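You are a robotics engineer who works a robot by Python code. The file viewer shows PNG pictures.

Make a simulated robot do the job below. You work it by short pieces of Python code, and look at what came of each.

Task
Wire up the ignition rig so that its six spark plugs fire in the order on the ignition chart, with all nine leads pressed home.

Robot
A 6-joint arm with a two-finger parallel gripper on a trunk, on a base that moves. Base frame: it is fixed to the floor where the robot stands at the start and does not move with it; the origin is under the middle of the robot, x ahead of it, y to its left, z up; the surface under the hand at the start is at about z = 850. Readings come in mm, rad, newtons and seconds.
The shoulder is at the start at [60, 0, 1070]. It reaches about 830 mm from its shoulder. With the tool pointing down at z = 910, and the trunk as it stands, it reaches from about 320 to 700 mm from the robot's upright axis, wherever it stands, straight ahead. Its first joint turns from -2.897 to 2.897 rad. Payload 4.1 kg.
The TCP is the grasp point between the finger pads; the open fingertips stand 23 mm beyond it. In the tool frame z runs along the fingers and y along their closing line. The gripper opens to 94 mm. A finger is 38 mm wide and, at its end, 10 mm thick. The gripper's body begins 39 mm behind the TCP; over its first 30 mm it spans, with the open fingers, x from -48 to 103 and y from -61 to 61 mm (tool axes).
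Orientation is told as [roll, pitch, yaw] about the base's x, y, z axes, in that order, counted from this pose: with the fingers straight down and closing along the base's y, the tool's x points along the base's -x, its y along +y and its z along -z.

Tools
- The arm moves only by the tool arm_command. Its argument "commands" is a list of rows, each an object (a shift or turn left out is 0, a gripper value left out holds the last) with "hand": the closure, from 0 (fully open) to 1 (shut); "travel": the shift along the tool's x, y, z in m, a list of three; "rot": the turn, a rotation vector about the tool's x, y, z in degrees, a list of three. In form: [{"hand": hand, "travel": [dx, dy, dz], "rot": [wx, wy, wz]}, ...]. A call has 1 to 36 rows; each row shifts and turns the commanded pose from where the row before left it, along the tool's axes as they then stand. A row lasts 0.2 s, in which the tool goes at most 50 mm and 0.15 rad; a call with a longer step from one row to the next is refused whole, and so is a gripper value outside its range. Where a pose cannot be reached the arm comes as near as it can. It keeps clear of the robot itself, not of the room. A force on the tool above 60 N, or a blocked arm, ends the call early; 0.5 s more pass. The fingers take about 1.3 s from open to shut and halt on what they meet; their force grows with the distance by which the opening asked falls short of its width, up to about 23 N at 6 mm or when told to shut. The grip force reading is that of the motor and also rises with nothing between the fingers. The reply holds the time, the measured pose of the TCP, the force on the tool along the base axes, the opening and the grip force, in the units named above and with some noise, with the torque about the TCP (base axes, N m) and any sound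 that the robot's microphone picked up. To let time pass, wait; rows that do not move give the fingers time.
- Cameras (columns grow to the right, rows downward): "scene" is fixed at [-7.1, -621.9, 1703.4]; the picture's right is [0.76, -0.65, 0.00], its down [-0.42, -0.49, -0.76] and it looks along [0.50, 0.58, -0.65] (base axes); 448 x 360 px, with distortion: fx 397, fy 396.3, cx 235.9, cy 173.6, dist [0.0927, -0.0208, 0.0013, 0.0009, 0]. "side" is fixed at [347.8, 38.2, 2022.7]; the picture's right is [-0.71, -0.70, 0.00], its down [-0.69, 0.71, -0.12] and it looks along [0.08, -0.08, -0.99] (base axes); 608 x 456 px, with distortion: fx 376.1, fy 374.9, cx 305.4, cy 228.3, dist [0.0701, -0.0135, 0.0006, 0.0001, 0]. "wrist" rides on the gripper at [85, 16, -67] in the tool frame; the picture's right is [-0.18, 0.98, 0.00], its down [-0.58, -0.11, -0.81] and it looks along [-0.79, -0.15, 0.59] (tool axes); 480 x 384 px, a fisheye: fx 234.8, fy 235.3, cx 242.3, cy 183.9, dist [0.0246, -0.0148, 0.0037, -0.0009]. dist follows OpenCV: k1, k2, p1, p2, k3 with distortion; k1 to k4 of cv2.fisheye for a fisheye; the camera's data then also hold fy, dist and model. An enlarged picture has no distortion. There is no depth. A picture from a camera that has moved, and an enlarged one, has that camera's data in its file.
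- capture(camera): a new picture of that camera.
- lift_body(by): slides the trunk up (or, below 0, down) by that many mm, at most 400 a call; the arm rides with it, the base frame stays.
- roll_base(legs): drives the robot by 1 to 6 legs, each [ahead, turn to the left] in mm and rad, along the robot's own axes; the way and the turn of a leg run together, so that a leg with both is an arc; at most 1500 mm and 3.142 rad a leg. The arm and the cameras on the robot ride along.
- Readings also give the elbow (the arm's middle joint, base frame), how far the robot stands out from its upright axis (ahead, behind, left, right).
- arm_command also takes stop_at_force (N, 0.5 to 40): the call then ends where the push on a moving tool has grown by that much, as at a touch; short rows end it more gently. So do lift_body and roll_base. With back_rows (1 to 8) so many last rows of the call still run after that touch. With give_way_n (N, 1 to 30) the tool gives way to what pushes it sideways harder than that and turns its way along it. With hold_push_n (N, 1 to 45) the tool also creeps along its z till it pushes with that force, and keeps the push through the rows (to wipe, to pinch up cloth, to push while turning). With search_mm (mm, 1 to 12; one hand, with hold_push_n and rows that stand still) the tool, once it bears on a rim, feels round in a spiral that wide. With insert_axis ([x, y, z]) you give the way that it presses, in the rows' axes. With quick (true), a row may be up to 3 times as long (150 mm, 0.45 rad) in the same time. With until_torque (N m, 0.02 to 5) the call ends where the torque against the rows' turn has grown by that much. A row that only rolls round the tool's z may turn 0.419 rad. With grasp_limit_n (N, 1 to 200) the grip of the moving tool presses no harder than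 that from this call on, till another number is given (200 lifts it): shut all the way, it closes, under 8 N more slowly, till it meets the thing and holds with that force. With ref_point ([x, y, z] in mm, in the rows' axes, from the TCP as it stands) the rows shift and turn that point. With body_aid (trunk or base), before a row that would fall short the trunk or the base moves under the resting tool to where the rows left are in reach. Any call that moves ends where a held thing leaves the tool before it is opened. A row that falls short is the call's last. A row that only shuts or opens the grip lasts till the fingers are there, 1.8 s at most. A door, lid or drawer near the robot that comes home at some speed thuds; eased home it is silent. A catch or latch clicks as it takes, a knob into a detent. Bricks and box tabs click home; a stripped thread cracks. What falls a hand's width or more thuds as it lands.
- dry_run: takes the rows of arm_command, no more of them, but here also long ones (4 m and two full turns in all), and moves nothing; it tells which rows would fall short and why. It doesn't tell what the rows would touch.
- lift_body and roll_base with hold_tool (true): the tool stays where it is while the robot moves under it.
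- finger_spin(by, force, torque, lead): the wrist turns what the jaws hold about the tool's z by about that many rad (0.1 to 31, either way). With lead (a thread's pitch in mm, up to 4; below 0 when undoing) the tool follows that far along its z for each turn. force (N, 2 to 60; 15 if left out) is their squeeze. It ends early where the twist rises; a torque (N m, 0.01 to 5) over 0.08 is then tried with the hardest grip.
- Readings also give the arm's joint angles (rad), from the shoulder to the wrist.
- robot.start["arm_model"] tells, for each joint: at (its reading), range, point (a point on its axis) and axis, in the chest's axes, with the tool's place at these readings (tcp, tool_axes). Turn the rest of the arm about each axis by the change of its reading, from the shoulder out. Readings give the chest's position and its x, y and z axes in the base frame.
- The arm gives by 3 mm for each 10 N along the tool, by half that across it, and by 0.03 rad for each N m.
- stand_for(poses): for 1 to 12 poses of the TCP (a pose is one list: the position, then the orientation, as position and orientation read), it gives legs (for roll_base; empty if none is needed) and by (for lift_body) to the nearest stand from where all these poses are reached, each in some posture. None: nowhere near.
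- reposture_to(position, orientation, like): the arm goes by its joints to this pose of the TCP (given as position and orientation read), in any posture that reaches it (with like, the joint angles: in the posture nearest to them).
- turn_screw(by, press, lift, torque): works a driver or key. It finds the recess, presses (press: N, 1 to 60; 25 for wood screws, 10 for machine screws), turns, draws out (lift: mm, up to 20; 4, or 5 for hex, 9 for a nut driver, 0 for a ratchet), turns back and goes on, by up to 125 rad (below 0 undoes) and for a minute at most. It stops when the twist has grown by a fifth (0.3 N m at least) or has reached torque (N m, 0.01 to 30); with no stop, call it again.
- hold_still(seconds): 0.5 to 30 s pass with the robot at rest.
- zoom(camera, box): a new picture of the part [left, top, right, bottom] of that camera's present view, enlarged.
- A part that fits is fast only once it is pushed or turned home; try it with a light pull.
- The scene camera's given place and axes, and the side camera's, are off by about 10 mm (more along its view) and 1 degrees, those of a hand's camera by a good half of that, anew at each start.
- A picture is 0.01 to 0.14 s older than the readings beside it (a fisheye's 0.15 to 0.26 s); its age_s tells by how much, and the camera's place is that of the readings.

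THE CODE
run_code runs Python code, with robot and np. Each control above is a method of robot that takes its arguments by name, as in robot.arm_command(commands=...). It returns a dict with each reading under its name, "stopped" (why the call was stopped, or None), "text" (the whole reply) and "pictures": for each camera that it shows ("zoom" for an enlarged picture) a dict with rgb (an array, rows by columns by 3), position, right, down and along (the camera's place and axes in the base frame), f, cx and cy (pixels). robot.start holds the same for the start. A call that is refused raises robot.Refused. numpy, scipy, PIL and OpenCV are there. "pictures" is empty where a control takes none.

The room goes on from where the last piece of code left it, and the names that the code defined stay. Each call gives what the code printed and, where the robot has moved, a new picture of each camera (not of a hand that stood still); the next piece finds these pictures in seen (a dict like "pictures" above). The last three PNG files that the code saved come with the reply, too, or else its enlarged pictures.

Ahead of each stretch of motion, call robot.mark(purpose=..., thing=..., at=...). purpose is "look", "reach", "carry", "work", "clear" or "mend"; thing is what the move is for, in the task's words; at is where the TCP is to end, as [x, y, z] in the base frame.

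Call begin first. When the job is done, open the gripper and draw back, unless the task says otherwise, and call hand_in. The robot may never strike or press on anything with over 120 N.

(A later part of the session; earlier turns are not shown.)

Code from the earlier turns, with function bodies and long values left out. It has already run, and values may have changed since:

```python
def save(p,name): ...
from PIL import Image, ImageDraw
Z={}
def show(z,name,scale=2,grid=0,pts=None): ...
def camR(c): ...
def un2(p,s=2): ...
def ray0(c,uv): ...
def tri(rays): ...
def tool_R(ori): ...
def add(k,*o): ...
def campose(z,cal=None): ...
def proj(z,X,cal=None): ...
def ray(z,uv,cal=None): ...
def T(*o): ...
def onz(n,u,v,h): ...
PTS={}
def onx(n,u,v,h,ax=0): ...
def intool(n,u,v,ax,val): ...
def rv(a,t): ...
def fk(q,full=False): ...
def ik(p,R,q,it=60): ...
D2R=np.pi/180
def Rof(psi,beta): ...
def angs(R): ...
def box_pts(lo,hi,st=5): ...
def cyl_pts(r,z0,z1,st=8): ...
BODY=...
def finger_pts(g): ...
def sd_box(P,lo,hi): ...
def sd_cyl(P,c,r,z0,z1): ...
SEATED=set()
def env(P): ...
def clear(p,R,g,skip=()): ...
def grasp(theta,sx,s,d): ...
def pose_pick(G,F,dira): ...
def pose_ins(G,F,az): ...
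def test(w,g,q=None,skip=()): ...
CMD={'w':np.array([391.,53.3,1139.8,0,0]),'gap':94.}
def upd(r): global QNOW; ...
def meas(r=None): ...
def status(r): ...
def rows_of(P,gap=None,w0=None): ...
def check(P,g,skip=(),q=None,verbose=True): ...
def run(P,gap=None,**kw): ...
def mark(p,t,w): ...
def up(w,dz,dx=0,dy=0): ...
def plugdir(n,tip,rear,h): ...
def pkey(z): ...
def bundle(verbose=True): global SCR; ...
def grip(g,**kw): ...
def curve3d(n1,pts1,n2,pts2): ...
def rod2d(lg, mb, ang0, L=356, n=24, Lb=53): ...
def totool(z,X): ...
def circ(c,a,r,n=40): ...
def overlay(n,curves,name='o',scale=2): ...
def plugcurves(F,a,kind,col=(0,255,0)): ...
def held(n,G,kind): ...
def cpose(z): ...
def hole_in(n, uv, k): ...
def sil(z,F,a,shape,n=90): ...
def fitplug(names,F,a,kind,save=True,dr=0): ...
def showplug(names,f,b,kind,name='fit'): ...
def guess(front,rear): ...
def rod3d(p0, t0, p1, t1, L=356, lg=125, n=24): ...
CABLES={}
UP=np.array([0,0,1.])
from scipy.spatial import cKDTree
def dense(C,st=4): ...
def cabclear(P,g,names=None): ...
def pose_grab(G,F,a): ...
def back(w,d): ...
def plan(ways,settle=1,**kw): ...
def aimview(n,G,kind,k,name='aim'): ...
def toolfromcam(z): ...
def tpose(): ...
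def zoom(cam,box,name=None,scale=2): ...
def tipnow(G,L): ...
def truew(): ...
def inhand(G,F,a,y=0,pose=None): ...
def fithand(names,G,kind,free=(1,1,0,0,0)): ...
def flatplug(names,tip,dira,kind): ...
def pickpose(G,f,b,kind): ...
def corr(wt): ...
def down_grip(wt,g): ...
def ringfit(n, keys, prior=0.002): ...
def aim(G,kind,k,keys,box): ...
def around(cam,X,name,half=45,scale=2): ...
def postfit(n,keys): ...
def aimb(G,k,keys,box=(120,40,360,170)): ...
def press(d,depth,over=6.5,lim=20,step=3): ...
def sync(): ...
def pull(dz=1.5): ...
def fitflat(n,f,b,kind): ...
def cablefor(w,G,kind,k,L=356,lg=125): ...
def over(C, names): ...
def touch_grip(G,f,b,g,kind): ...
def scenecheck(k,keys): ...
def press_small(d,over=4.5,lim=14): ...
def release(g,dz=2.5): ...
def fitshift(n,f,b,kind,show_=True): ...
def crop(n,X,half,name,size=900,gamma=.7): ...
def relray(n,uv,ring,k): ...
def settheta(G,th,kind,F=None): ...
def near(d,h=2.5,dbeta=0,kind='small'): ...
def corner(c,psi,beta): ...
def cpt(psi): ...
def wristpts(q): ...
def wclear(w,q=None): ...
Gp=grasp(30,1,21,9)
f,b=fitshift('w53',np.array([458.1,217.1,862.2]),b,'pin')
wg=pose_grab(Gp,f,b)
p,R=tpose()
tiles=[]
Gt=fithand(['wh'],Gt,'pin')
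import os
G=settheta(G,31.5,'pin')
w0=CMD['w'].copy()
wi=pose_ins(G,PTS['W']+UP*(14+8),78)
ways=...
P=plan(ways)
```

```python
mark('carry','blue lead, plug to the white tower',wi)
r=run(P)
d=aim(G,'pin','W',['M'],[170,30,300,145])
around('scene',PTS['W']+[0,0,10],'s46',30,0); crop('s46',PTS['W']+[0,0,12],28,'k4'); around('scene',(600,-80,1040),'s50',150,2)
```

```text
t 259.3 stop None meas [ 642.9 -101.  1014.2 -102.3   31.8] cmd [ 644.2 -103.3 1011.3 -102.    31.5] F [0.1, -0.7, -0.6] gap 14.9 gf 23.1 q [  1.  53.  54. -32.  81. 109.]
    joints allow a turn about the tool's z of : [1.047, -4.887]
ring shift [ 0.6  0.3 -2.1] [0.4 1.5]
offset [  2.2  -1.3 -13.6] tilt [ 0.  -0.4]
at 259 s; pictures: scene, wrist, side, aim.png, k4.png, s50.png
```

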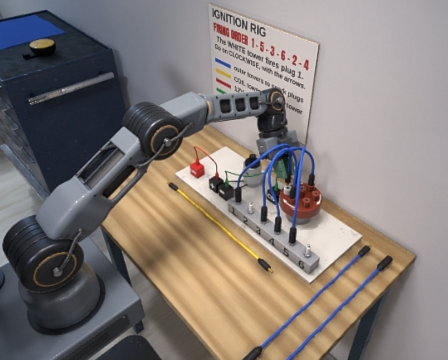

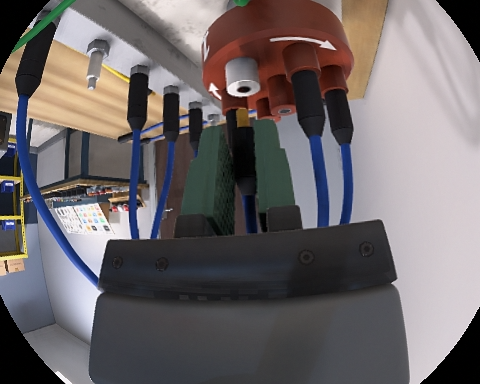

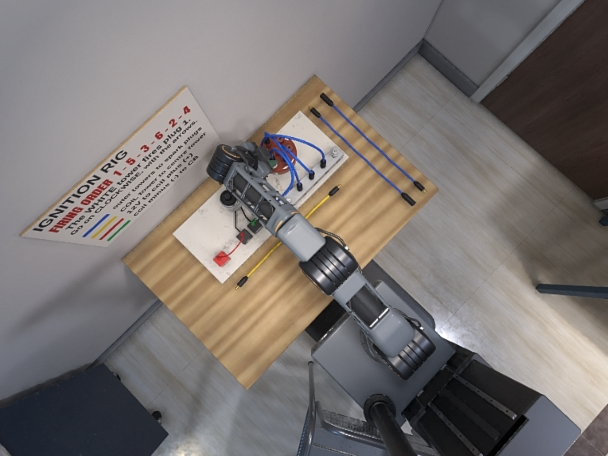

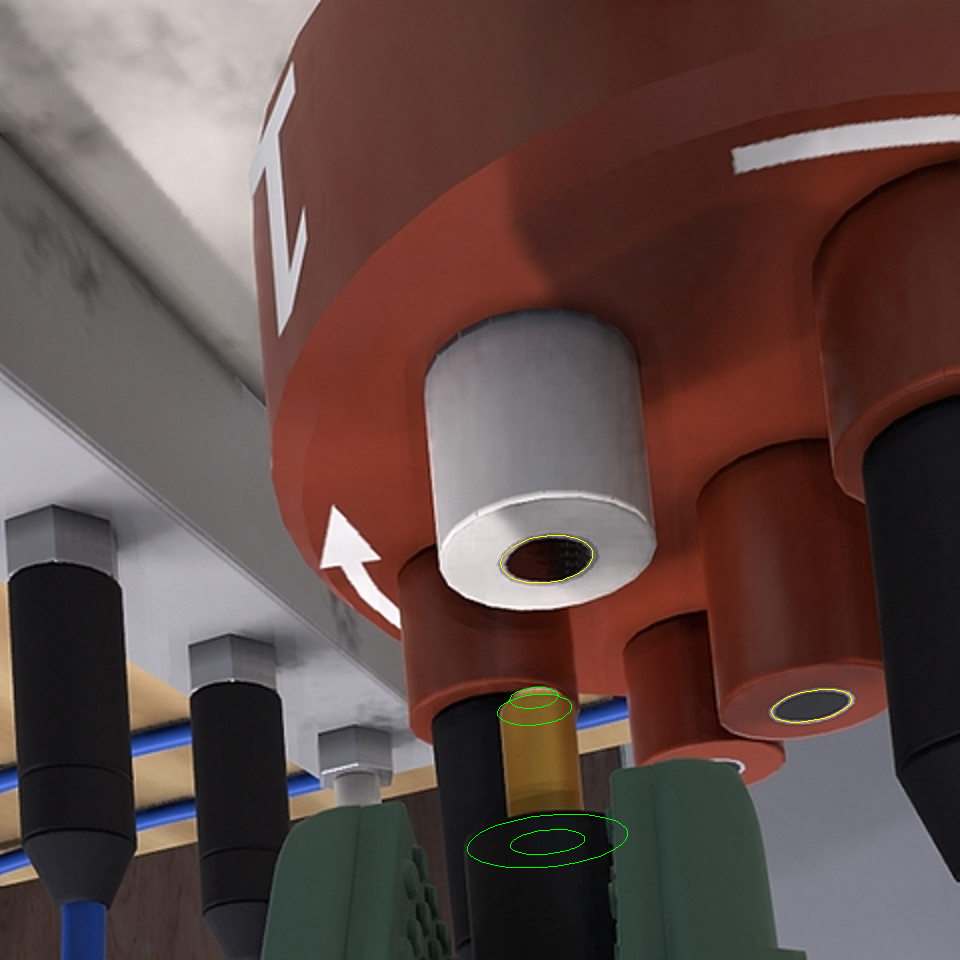

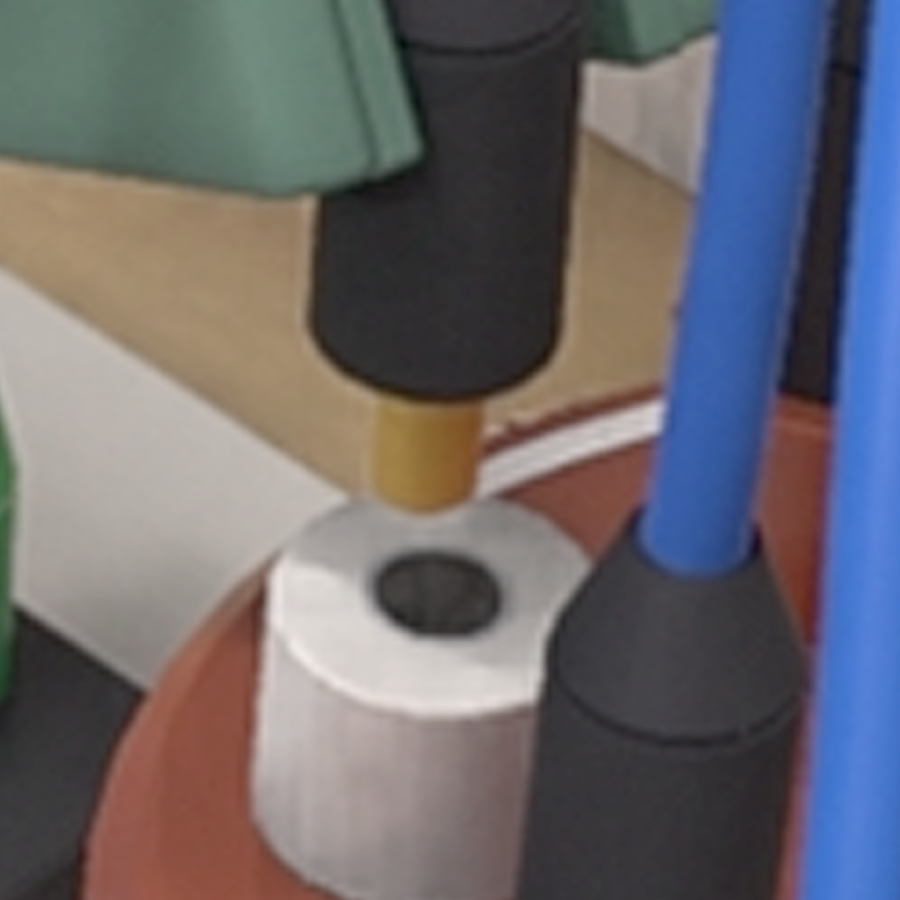

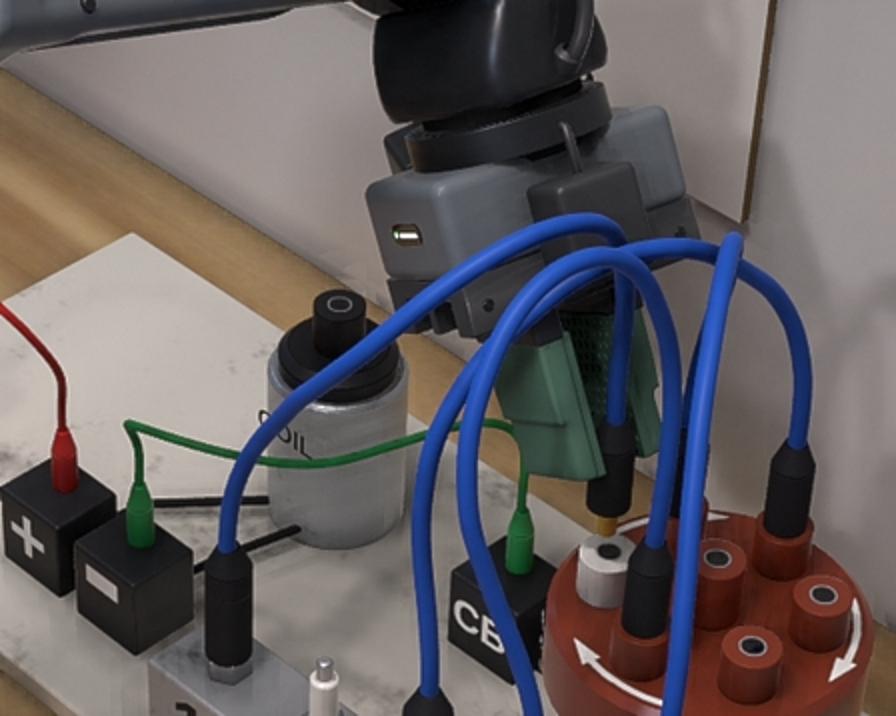

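```python
x,e=tri([relray('k4',(424,490),(437,593),'W'),relray('wa',(537,697),(547,559),'W')]); d2=PTS['W']-x; print(d2,e,d)
ff,bb=fitplug(['s46','wa'],tipnow(G,0),tpose()[1]@G['a'],'pin',save=False)
mark('work','blue lead, press into the white tower',up(CMD['w'],-27))
near((d+d2)/2,3,kind='pin')
d=aim(G,'pin','W',['M'],[170,30,300,145])
around('scene',PTS['W']+[0,0,10],'s46',30,0); crop('s46',PTS['W']+[0,0,12],28,'k4')
```

```text
[  3.4   1.5 -12. ] [np.float64(0.5940195461796866), np.float64(0.5940195461796248)] [  2.2  -1.3 -13.6]
F [ 636.9 -123.1  982.5] dir -65.8 dip 81.0 moved [-3.1 -0.2 -1.   2.4  1.6] score 0.76
t 260.1 stop None meas [ 646.1 -101.3 1005.3 -102.1   31.8] cmd [ 647.  -103.2 1001.5 -102.    31.5] F [0.5, 0.4, 0.8] gap 14.9 gf 23.3 q [  1.  54.  54. -32.  81. 109.]
    mean force : [0.03, 0.09, -0.43]
    joints allow a turn about the tool's z of : [1.047, -4.887]
ring shift [-0.1  0.9 -0.8] [0.3 1.2]
offset [-0.6 -0.8 -1.2] tilt [-0.1 -0.2]
at 260 s; pictures: scene, wrist, side, aim.png, k4.png
```

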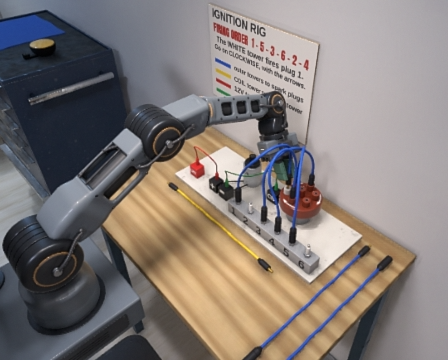

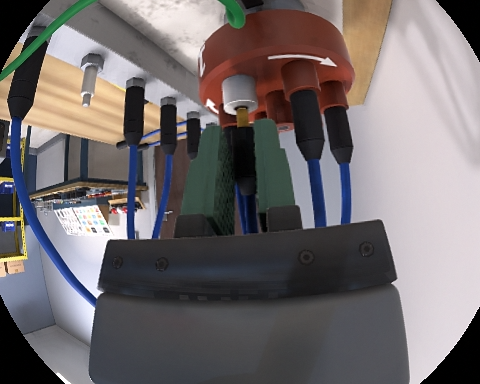

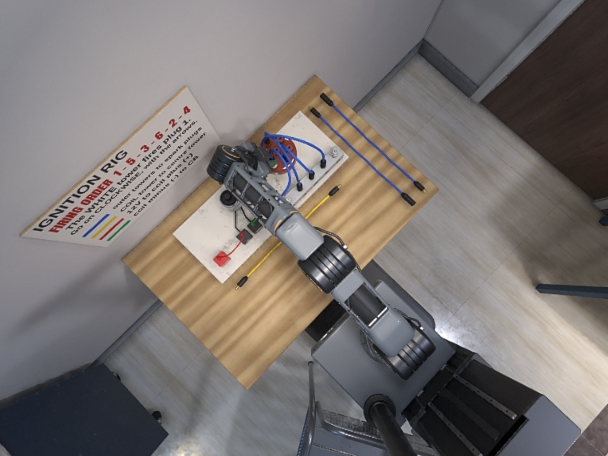

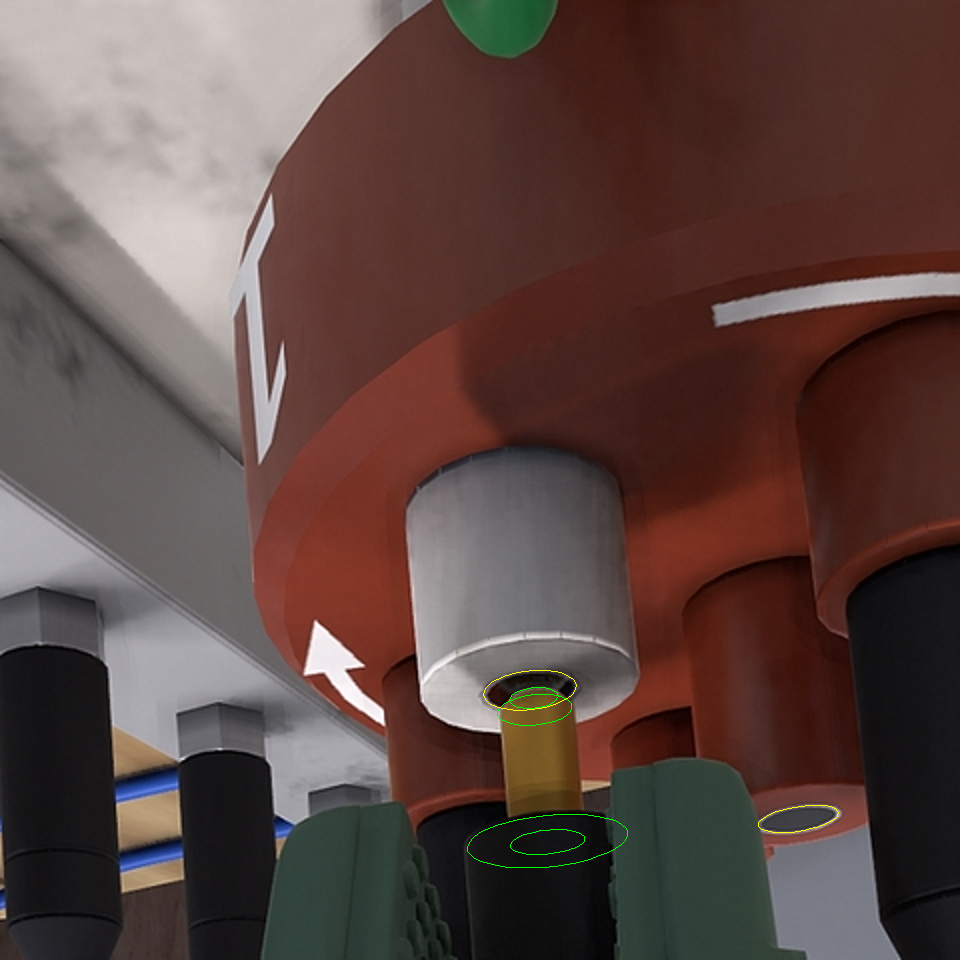

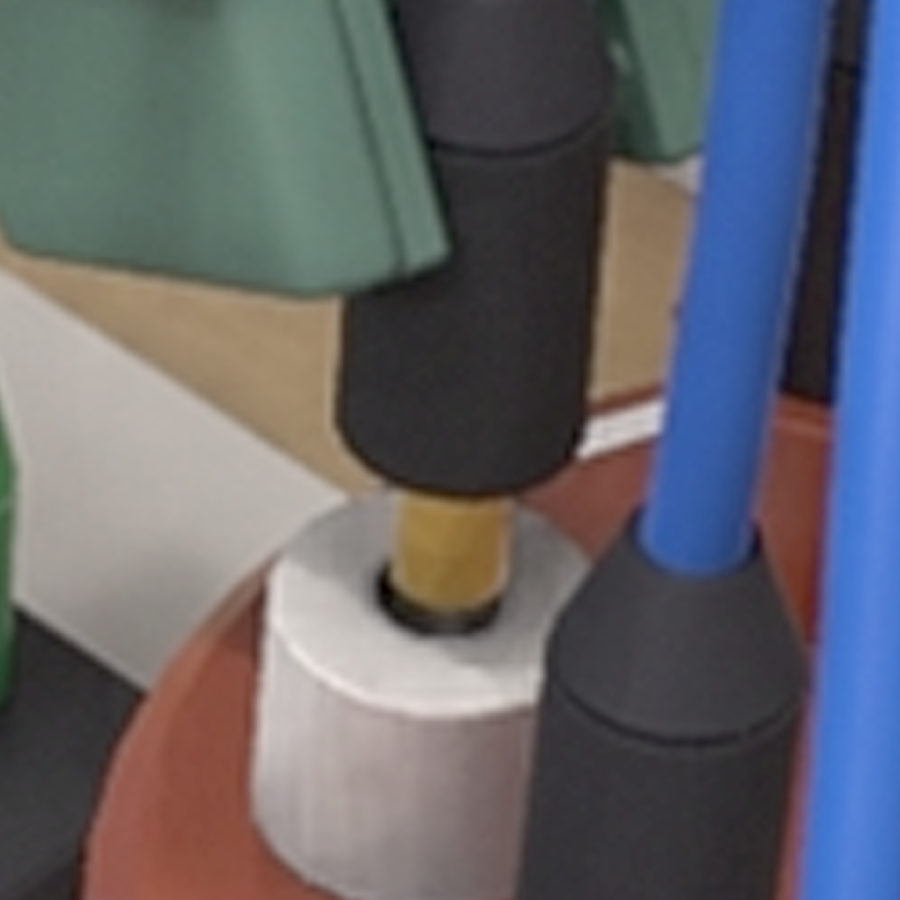

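```python
x,e=tri([relray('k4',(449,588),(437,593),'W'),relray('wa',(537,697),(530,690),'W')]); d2=PTS['W']-x; print(d2,e,d)
dd=(d+2*d2)/3
r=press(dd,14,step=2.5)
zoom('wrist',[170,60,300,175],'wa',2); around('scene',PTS['W']+[0,0,10],'s46',30,0); crop('s46',PTS['W']+[0,0,12],28,'k4')
```

```text
[-0.4  0.6 -0.6] [np.float64(0.01646135262336707), np.float64(0.016461352623346935)] [-0.6 -0.8 -1.2]
t 262.5 stop None meas [ 645.4 -100.5  989.6 -102.    32.3] cmd [ 646.5 -103.1  980.3 -102.    31.5] F [0.8, 0.8, 10.8] gap 14.9 gf 23.0 q [  1.  55.  55. -32.  79. 110.]
    mean force : [1.34, 0.06, 10.99]
    joints allow a turn about the tool's z of : [1.047, -4.887]
    heard : snap
went 14.4 of 14.8
at 263 s; pictures: scene, wrist, side, wa.png, k4.png
```

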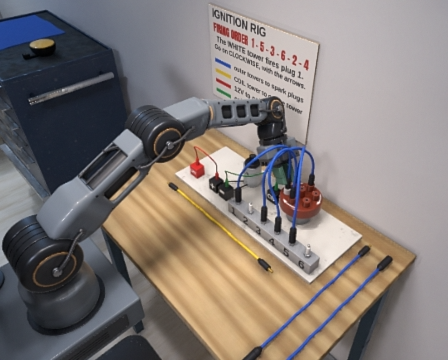

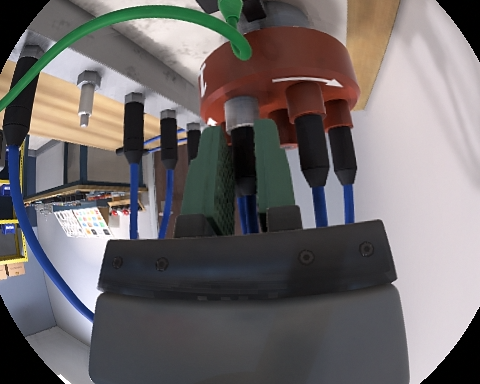

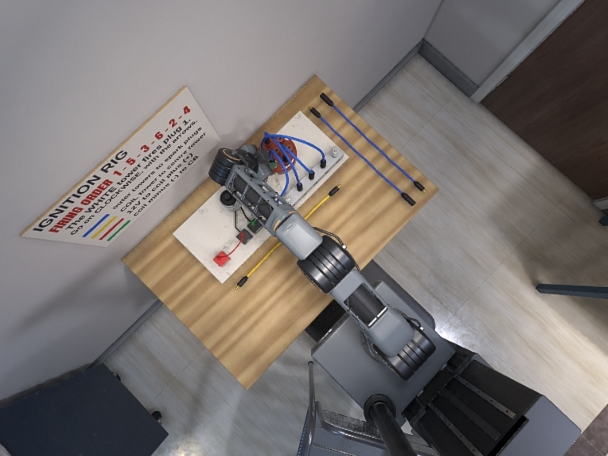

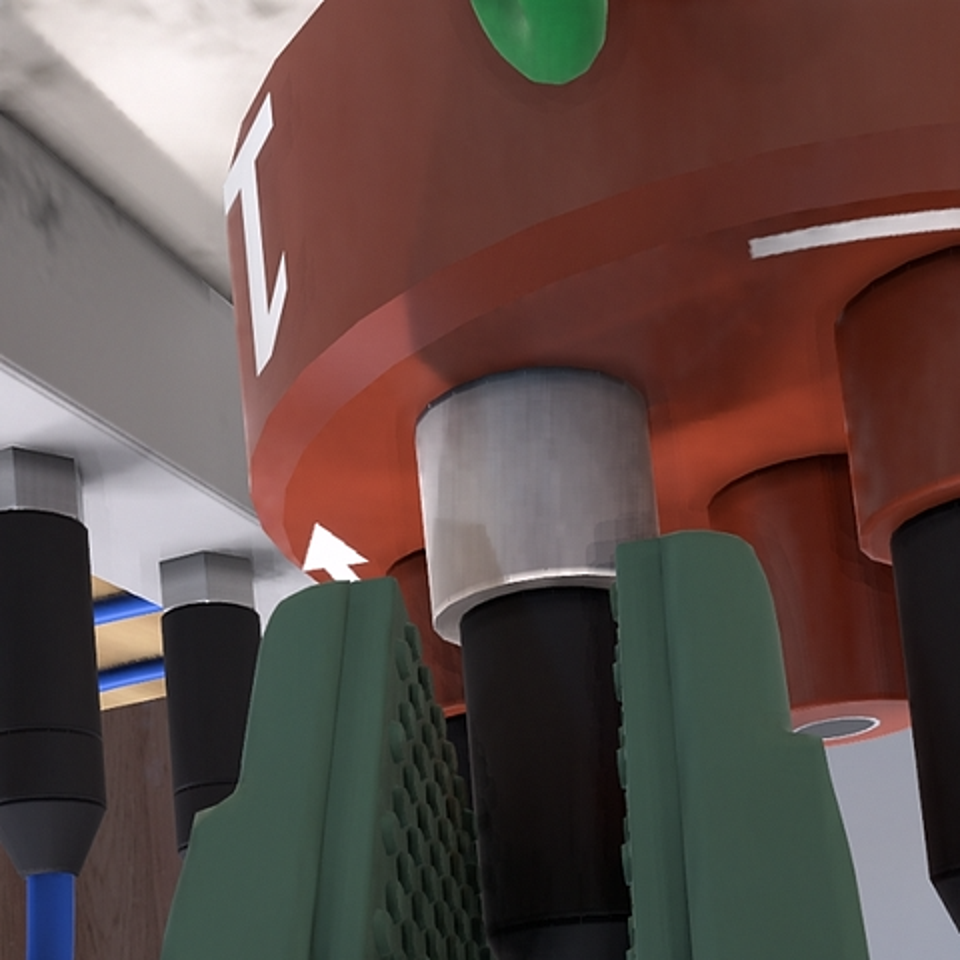

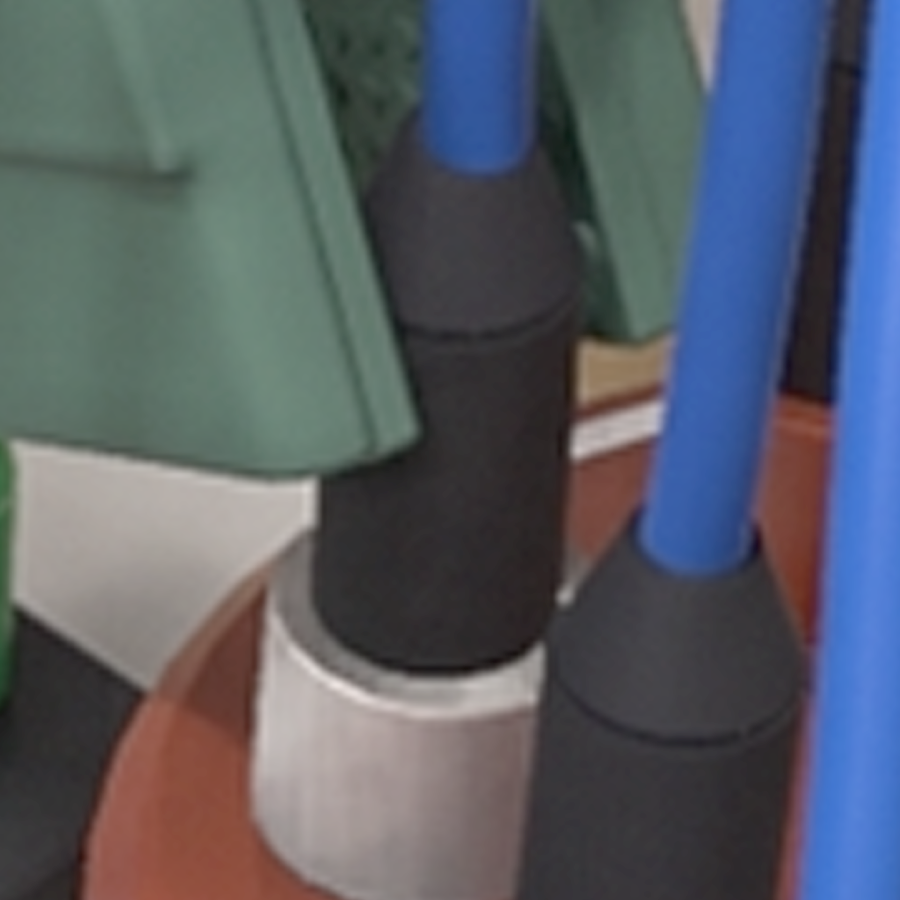

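```python
SEATED.add('W'); CABLES['W']=rod3d(PTS['P1']+UP*21,UP,PTS['W']+UP*38,UP)
around('scene',(467,200,858),'s51',45,0); around('side',(467,200,858),'d51',45,0)
f,b=flatplug(['s51','d51'],(467.3,220),90,'pin')
Gp=grasp(30,1,21,7.2); Gp['F'][1]=-.1
wg=pickpose(Gp,f,b,'pin'); print(wg)
w0=up(CMD['w'],9)
ways=[back(w0,40),np.array([645,-15,1085,-100,22]),np.array([580,110,1095,-96,0]),np.array([490,185,1010,-92,-38]),up(wg,60,3),up(wg,23)]
P=plan(ways,w0=w0); c=check(P,22,skip=('W',)); cabclear(P,22,['A','W','red','green']); print(P.round()); print(test(wg,24,c['q']),wclear(wg,c['q']))
for az in (80,85,90,100):
    w=pose_ins(Gp,PTS['COIL'],az); print(az,test(w,24,np.radians([-10,50,60,-30,70,100]),skip=('COIL',))); cabclear([w],24,['red'])
```

```text
F [470.8 207.3 857.8] dir 92.4 dip -1.0 moved [ 4.4  1.3 -0.  -0.9 -0. ] score 1.33
[472.3 175.9 878.3 -87.6 -60. ]
rows 20 ikerr 0.000 limit margin [151.  63.  35.  88.  25.  63.] max dq 12 min|q6| 53 qend [ -3.  42. 111.  76.  63.  30.] clear [(5.8, 'finger', 'A', 0), (14.7, 'finger', 'A', 1), (16.5, 'wrist', 'P1', 18)]
A [5, 10, 31, 63, 101, 139, 177, 209, 228, 245, 248, 238, 225, 208, 192, 181, 177, 179, 180, 180]
red [125, 125, 124, 127, 114, 85, 61, 49, 47, 31, 21, 31, 24, 22, 26, 28, 30, 32, 33, 33]
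green [33, 34, 53, 84, 103, 98, 101, 105, 110, 112, 118, 122, 111, 98, 81, 60, 43, 41, 35, 35]
W [3, 10, 22, 32, 56, 72, 88, 107, 117, 122, 126, 118, 95, 69, 43, 20, 8, 13, 15, 15]
[[ 649.  -98. 1000. -102.   32.]
 [ 651.  -84. 1022. -102.   32.]
 [ 650.  -60. 1052. -102.   29.]
 [ 647.  -33. 1077. -101.   25.]
 [ 641.    3. 1088.  -99.   19.]
 [ 626.   38. 1091.  -98.   14.]
 [ 608.   71. 1094.  -97.    9.]
 [ 586.  102. 1095.  -96.    2.]
 [ 567.  125. 1092.  -95.   -5.]
 [ 547.  145. 1080.  -95.  -12.]
 [ 527.  161. 1064.  -94.  -19.]
 [ 510.  175. 1044.  -93.  -26.]
 [ 496.  183. 1023.  -93.  -33.]
 [ 488.  185. 1004.  -92.  -40.]
 [ 483.  183.  988.  -90.  -47.]
 [ 480.  179.  970.  -89.  -54.]
 [ 475.  176.  939.  -88.  -60.]
 [ 473.  176.  914.  -88.  -60.]
 [ 472.  176.  901.  -88.  -60.]
 [ 472.  176.  901.  -88.  -60.]]
([-3, 46, 110, 77, 63, 27], np.float64(0.0), [(0.3, 'finger', 'table'), (11.5, 'finger', 'board'), (11.7, 'block', 'table'), (12.8, 'wrist', 'P1')]) [(27.8, 'P1'), (29.7, 'cabW'), (33.2, 'PL'), (36.1, 'MI')]
80 ([-13, 67, 31, -27, 95, 114], np.float64(0.0), [(20.0, 'finger', 'coil'), (34.3, 'wrist', 'wall'), (45.7, 'body', 'wall'), (51.6, 'cam', 'wall')])
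red [55]
85 ([-14, 63, 39, -28, 89, 112], np.float64(0.0), [(20.0, 'finger', 'coil'), (44.1, 'wrist', 'wall'), (53.4, 'body', 'wall'), (62.9, 'flange', 'wall')])
red [50]
90 ([-14, 59, 45, -29, 84, 109], np.float64(0.0), [(20.0, 'finger', 'coil'), (53.7, 'wrist', 'wall'), (61.5, 'body', 'wall'), (71.5, 'flange', 'wall')])
red [44]
100 ([-14, 54, 55, -31, 76, 103], np.float64(0.0), [(20.0, 'finger', 'coil'), (65.1, 'body', 'wall'), (73.0, 'wrist', 'wall'), (78.2, 'body', 'coil')])
red [36]
at 263 s; pictures: fit.png
```

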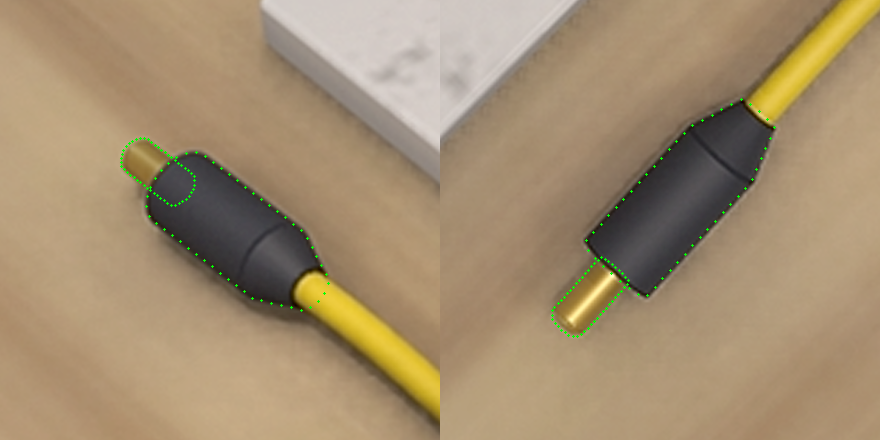

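```python
w=CMD['w'].copy(); t0=tpose()[0][2]
mark('work','blue lead, light pull on the white tower plug',w)
r=run(np.array([up(w,5),up(w,8),up(w,8),up(w,8)])); print('rose',tpose()[0][2]-t0)
mark('clear','blue lead, white tower plug',ways[1])
release(21,-2)
P=plan(ways); r=run(P[:4],gap=21)
mark('reach','yellow lead, first plug',wg)
r=run(P[4:],gap=25)
zoom('wrist',[180,60,320,220],'w40',0); f,b=fitflat('w40',f,b,'pin')
around('scene',(620,-140,1040),'sc1',135,2); around('side',(620,-140,1060),'sd1',120,1.6)
```

```text
t 263.4 stop None meas [ 645.5 -100.9  989.7 -102.    31.7] cmd [ 646.5 -103.1  988.3 -102.    31.5] F [2.9, -1.8, -3.9] gap 14.9 gf 22.9 q [  1.  54.  55. -32.  79. 110.]
    mean force : [2.68, -0.96, -3.9]
    joints allow a turn about the tool's z of : [1.047, -4.887]
rose 1.0418177810375937
t 263.8 stop None meas [ 645.5 -100.9  989.8 -102.    31.7] cmd [ 646.5 -103.1  986.3 -102.    31.5] F [3.4, -0.3, -1.7] gap 14.9 gf 23.2 q [  1.  54.  55. -32.  79. 110.]
    joints allow a turn about the tool's z of : [1.047, -4.887]
t 265.0 stop None meas [ 645.5 -100.8  989.6 -102.    31.7] cmd [ 646.5 -103.1  986.3 -102.    31.5] F [-0.4, -0.1, -0.3] gap 21.0 gf 0.1 q [  1.  55.  55. -32.  79. 110.]
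    mean force : [0.33, -0.19, 0.07]
    joints allow a turn about the tool's z of : [1.047, -4.887]
t 266.4 stop None meas [ 647.9  -32.  1078.6 -100.5   24.8] cmd [ 647.1  -32.3 1077.6 -100.6   24.8] F [0.8, -0.1, -0.3] gap 21.0 gf 0.1 q [ -4.  50.  46. -24.  90. 106.]
    joints allow a turn about the tool's z of : [1.047, -4.712]
t 269.7 stop None meas [474.5 178.  901.  -87.7 -60.1] cmd [472.3 175.9 901.3 -87.6 -60. ] F [0.1, 0.2, 0.1] gap 25.0 gf 0.0 q [ -3.  43. 111.  77.  63.  30.]
    joints allow a turn about the tool's z of : [2.443, -3.491]
flat F [470.5 208.7 857.5] dir 91.8 moved [-0.5  1.4 -0.2]
at 270 s; pictures: scene, wrist, side, fit.png, sc1.png, sd1.png
```

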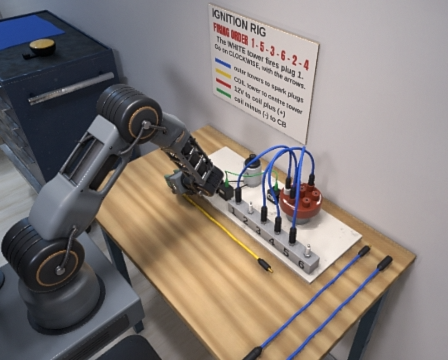

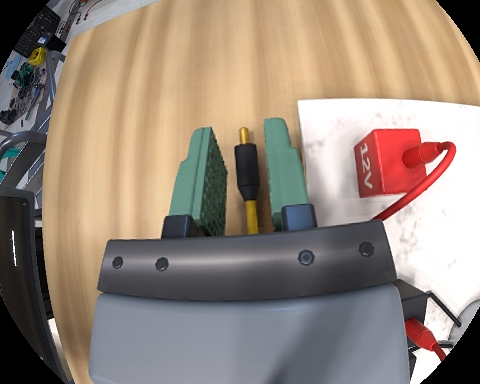

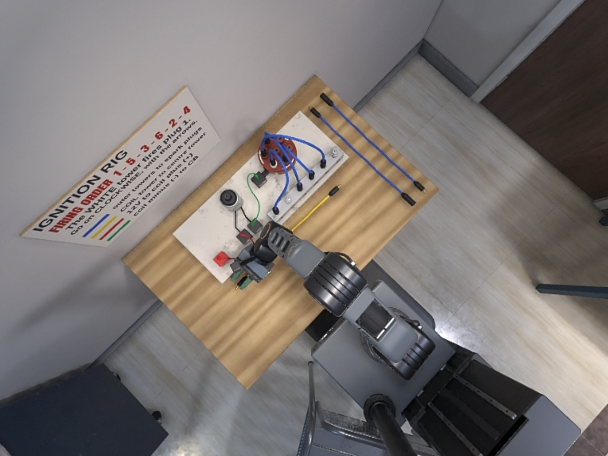

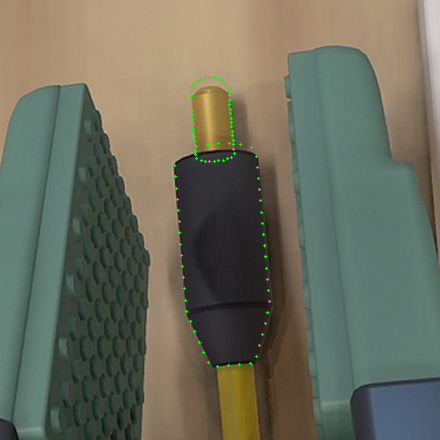

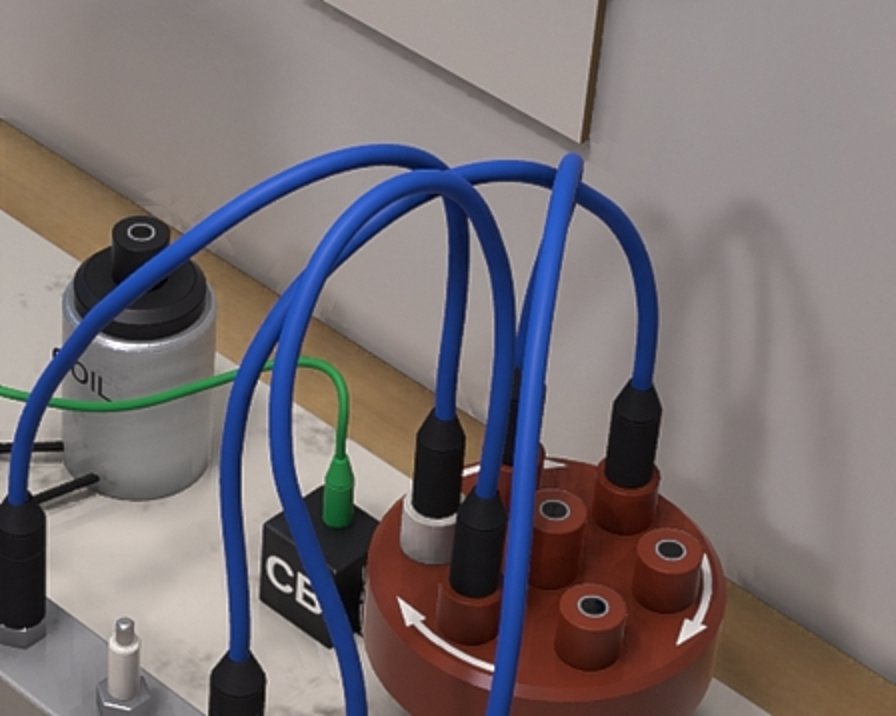

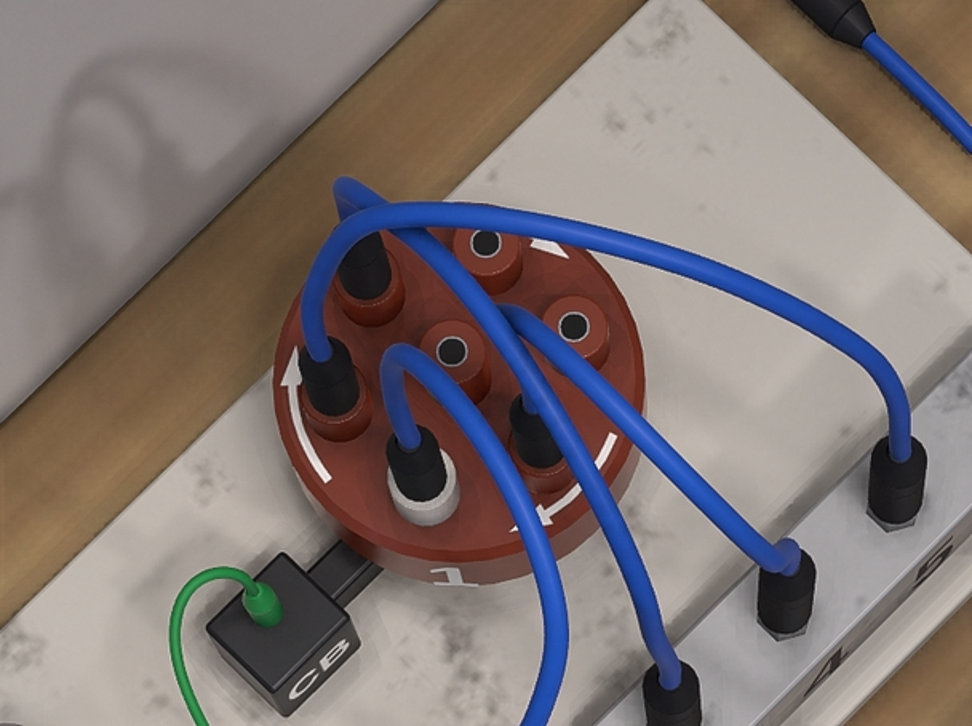

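```python
from scipy.optimize import least_squares
from scipy.interpolate import splprep,splev
def poly(n,pts,k=1):
    P=np.array([un2((u*k,v*k)) for u,v in pts],float); tck,_=splprep(P.T,s=0,k=min(3,len(P)-1)); return np.array(splev(np.linspace(0,1,600),tck)).T
def fitcable(C0,obs,L=356):
    n=len(C0)-1; tr=[(Z[nm],cKDTree(Pn),Pn) for nm,Pn in obs]
    def res(x):
        C=np.vstack([C0[0],x.reshape(-1,3),C0[-1]]); out=[]
        for z,t,Pn in tr:
            uv=proj(z,C[1:-1]); H,W=z['rgb'].shape[:2]; ins=(uv[:,0]>0)&(uv[:,0]<W)&(uv[:,1]>0)&(uv[:,1]<H)
            sc=np.abs((C[1:-1]-campose(z)[0])@campose(z)[1][:,2])/z['f']; d,i=t.query(uv); out.append(((uv-Pn[i])*(sc*ins)[:,None]).ravel())
        l=np.linalg.norm(np.diff(C,axis=0),axis=1); Y=np.vstack([C[0]-UP*L/n,C,C[-1]-UP*L/n])
        out+=[(l-l.mean())*1.0,[(l.sum()-L)*.1],(np.diff(Y,3,axis=0)*.8).ravel(),((C-C0)*.02).ravel()]
        return np.concatenate(out)
    x=least_squares(res,C0[1:-1].ravel(),max_nfev=60).x; C=np.vstack([C0[0],x.reshape(-1,3),C0[-1]]); return C
SC=dict(W=[(18,503),(27,420),(70,350),(140,280),(230,212),(320,168),(390,154),(440,168),(458,205),(457,300),(444,418)],
B=[(238,657),(233,500),(235,400),(265,335),(320,275),(400,210),(470,175),(520,170),(570,185),(620,225),(648,290),(643,388)],
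E=[(490,497),(503,380),(503,290),(485,215),(450,184),(410,184),(360,215),(315,275),(288,350),(281,440),(300,530),(335,620),(357,715)],
A=[(515,372),(530,270),(555,195),(571,162),(562,215),(538,330),(522,500),(503,715)])
SD=dict(W=[(410,445),(393,390),(400,355),(430,368),(480,435),(525,510),(555,600),(553,670),(535,725)],
B=[(360,235),(350,210),(345,188),(380,212),(450,270),(520,355),(580,460),(630,565),(655,645),(668,678)],
E=[(530,408),(507,340),(505,313),(560,350),(650,440),(740,530),(790,560)],
A=[(320,357),(313,300),(335,248),(380,218),(440,213),(550,228),(680,260),(800,310),(875,360),(898,410),(900,458)])
for k,pk in dict(W='P1',B='P3',E='P4',A='P5').items():
    C0=rod3d(PTS[k]+UP*38,UP,PTS[pk]+UP*21,UP)
    CABLES[k]=fitcable(C0,[('sc1',poly('sc1',SC[k])),('sd1',poly('sd1',SD[k],1.25))]); print(k,round(np.linalg.norm(np.diff(CABLES[k],axis=0),axis=1).sum()),CABLES[k][::2].round().astype(int).tolist())
overlay('sc1',[(CABLES[k],(255,255,0)) for k in 'WABE'],'o1'); overlay('sd1',[(CABLES[k],(255,255,0)) for k in 'WABE'],'o2',1)
```

```text
W 353 [[640, -122, 996], [641, -121, 1025], [641, -123, 1055], [635, -119, 1083], [619, -110, 1103], [590, -110, 1112], [561, -106, 1109], [544, -91, 1091], [539, -75, 1067], [539, -59, 1042], [540, -44, 1017], [541, -34, 989], [542, -30, 960]]
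B 354 [[697, -155, 996], [696, -155, 1024], [689, -152, 1051], [674, -148, 1074], [653, -145, 1094], [628, -143, 1108], [600, -138, 1111], [573, -132, 1100], [552, -125, 1079], [542, -122, 1051], [542, -124, 1020], [543, -128, 990], [542, -130, 960]]
E 354 [[621, -155, 996], [626, -154, 1025], [627, -152, 1055], [622, -150, 1085], [609, -147, 1112], [584, -144, 1125], [555, -144, 1119], [534, -149, 1098], [526, -157, 1071], [528, -164, 1042], [535, -169, 1015], [541, -175, 988], [542, -180, 960]]
A 353 [[678, -122, 996], [676, -122, 1026], [674, -126, 1056], [667, -139, 1083], [648, -154, 1100], [623, -170, 1107], [598, -186, 1104], [577, -200, 1090], [562, -213, 1069], [553, -222, 1043], [547, -226, 1016], [544, -228, 988], [542, -229, 960]]
at 270 s; pictures: o1.png, o2.png
```

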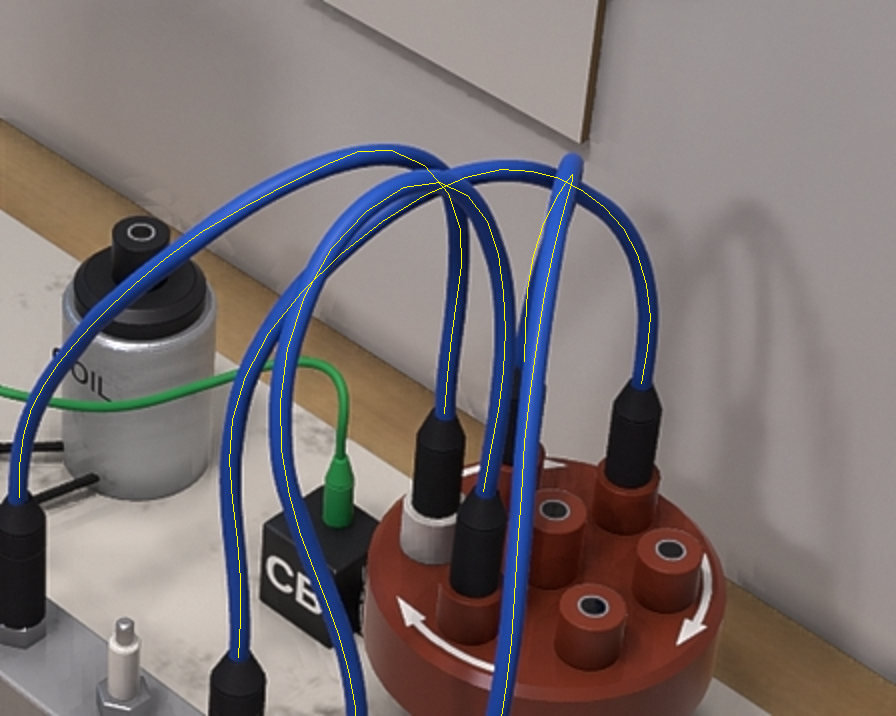

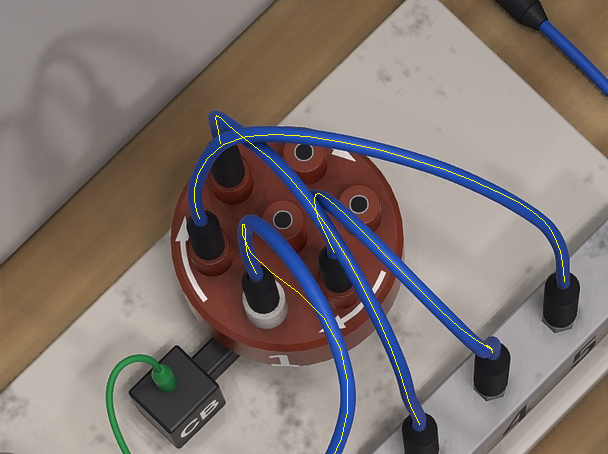

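```python
mark('reach','yellow lead, first plug',wg)
G=touch_grip(Gp,f,b,25,'pin')
sync(); w0=CMD['w'].copy()
wi=pose_ins(G,PTS['COIL']+UP*(14+8),88); print(wi)
ways=[up(w0,30,-3,4),np.array([440,225,970,-89,-28]),np.array([480,255,1012,-92,0]),np.array([575,238,1030,-96,10]),np.array([640,150,1040,-95,19]),up(wi,18,-2,8),wi]
P=plan(ways); c=check(P,15); cabclear(P,15,['red','W']); print(P.round())
```

```text
t 270.8 stop None meas [471.4 177.7 884.2 -88.2 -59.9] cmd [469.7 175.1 883.4 -88.2 -60. ] F [-0.5, 0.6, 0.8] gap 25.0 gf 0.0 q [ -3.  45. 111.  78.  62.  27.]
    joints allow a turn about the tool's z of : [2.443, -3.491]
flat F [469.6 208.4 857.5] dir 92.1 moved [-0.8 -0.3  0.1]
t 272.3 stop stopped in row 5: the force on the tool changed by as much as was asked; the commanded pose now lies on the row's line, as far along as the tool got meas [473.4 176.7 877.7 -88.2 -59.9] cmd [473.4 176.7 877.7 -88.2 -59.9] F [1.1, -0.2, 1.1] gap 25.0 gf 0.0 q [ -3.  46. 110.  78.  62.  27.]
    joints allow a turn about the tool's z of : [2.443, -3.491]
    stopped in row 5 : the force on the tool changed by as much as was asked; the commanded pose now lies on the row's line, as far along as the tool got
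true [471.6 176.8 878.4 -88.2 -59.8] aim [470.9 177.  878.3 -88.2 -60. ]
t 273.3 stop None meas [473.4 176.9 877.8 -88.4 -60. ] cmd [473.4 176.7 877.7 -88.2 -59.9] F [0.1, 1.2, 2.2] gap 14.6 gf 22.8 q [ -3.  46. 110.  78.  62.  27.]
    mean force : [0.74, 0.3, 1.07]
    joints allow a turn about the tool's z of : [2.443, -3.491]
in hand F [-1.4 -0.3 36.6] theta 30.1 moved [ 0.  -0.4]
s = 20.6
[ 665.3   58.8 1017.6  -92.    30.1]
rows 20 ikerr 0.000 limit margin [133.  58.  30.  86.  22.  46.] max dq 16 min|q6| 42 qend [-14.  60.  40. -29.  89. 109.] clear [(13.3, 'finger', 'table', 0), (27.9, 'finger', 'COIL', 18), (27.9, 'finger', 'COIL', 19)]
red [35, 39, 50, 58, 64, 68, 69, 70, 73, 76, 56, 42, 32, 31, 47, 58, 55, 57, 52, 52]
W [22, 31, 66, 99, 133, 167, 200, 228, 241, 251, 251, 250, 238, 213, 186, 160, 137, 125, 122, 122]
[[ 471.  179.  891.  -88.  -60.]
 [ 467.  184.  917.  -88.  -59.]
 [ 457.  196.  937.  -89.  -52.]
 [ 449.  206.  948.  -89.  -44.]
 [ 444.  214.  958.  -89.  -37.]
 [ 440.  223.  968.  -89.  -30.]
 [ 442.  232.  979.  -89.  -22.]
 [ 449.  242.  990.  -90.  -15.]
 [ 461.  250. 1001.  -91.   -7.]
 [ 480.  255. 1012.  -92.    0.]
 [ 518.  251. 1021.  -94.    5.]
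 [ 557.  243. 1027.  -96.    8.]
 [ 592.  227. 1033.  -96.   12.]
 [ 616.  196. 1037.  -96.   15.]
 [ 635.  161. 1040.  -95.   18.]
 [ 649.  124. 1040.  -94.   23.]
 [ 659.   86. 1038.  -93.   28.]
 [ 664.   62. 1030.  -92.   30.]
 [ 665.   59. 1018.  -92.   30.]
 [ 665.   59. 1018.  -92.   30.]]
at 273 s; pictures: scene, wrist, side, fit.png, o1.png
```

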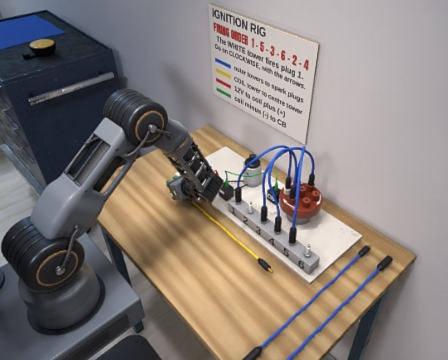

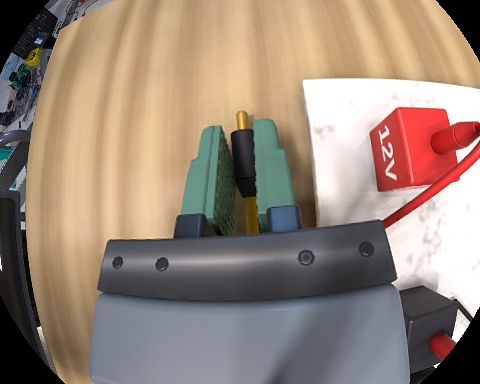

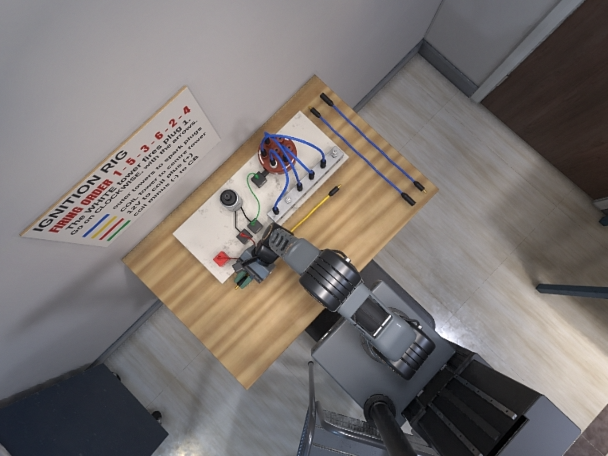

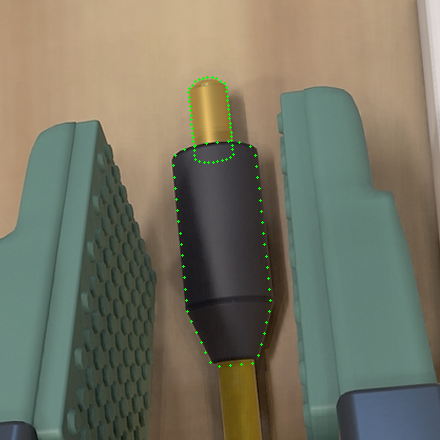

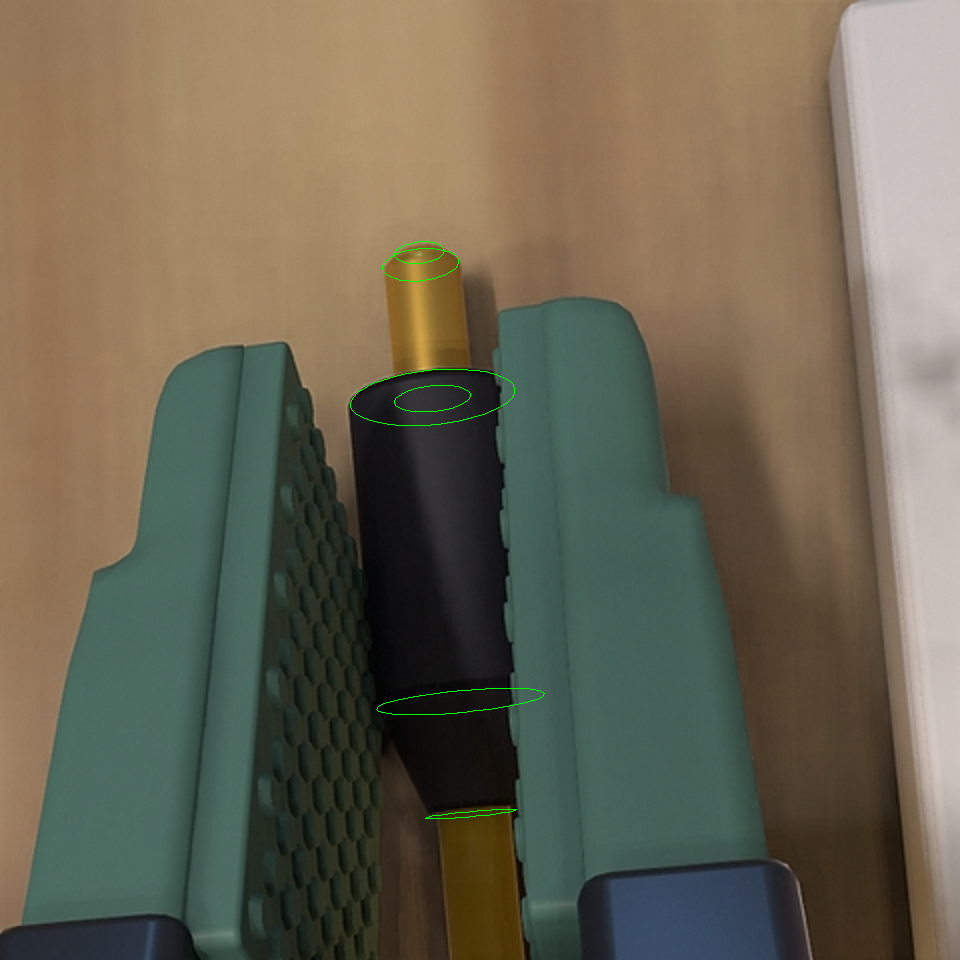

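```python
G['F'][1]=-.15
mark('carry','yellow lead, plug to the COIL tower',wi)
r=run(P[:12])
around('scene',(500,80,960),'s50',200,2); around('side',(500,80,960),'d50',200,1.6)
```

```text
t 276.2 stop None meas [ 556.5  241.6 1028.2  -95.8    8.1] cmd [ 556.7  243.4 1027.2  -95.7    8.2] F [0.5, 0.1, 0.1] gap 14.6 gf 22.9 q [-28.  42.  67.  -7.  76. 126.]
    joints allow a turn about the tool's z of : [0.698, -5.061]
at 277 s; pictures: scene, wrist, side, s50.png, d50.png
```

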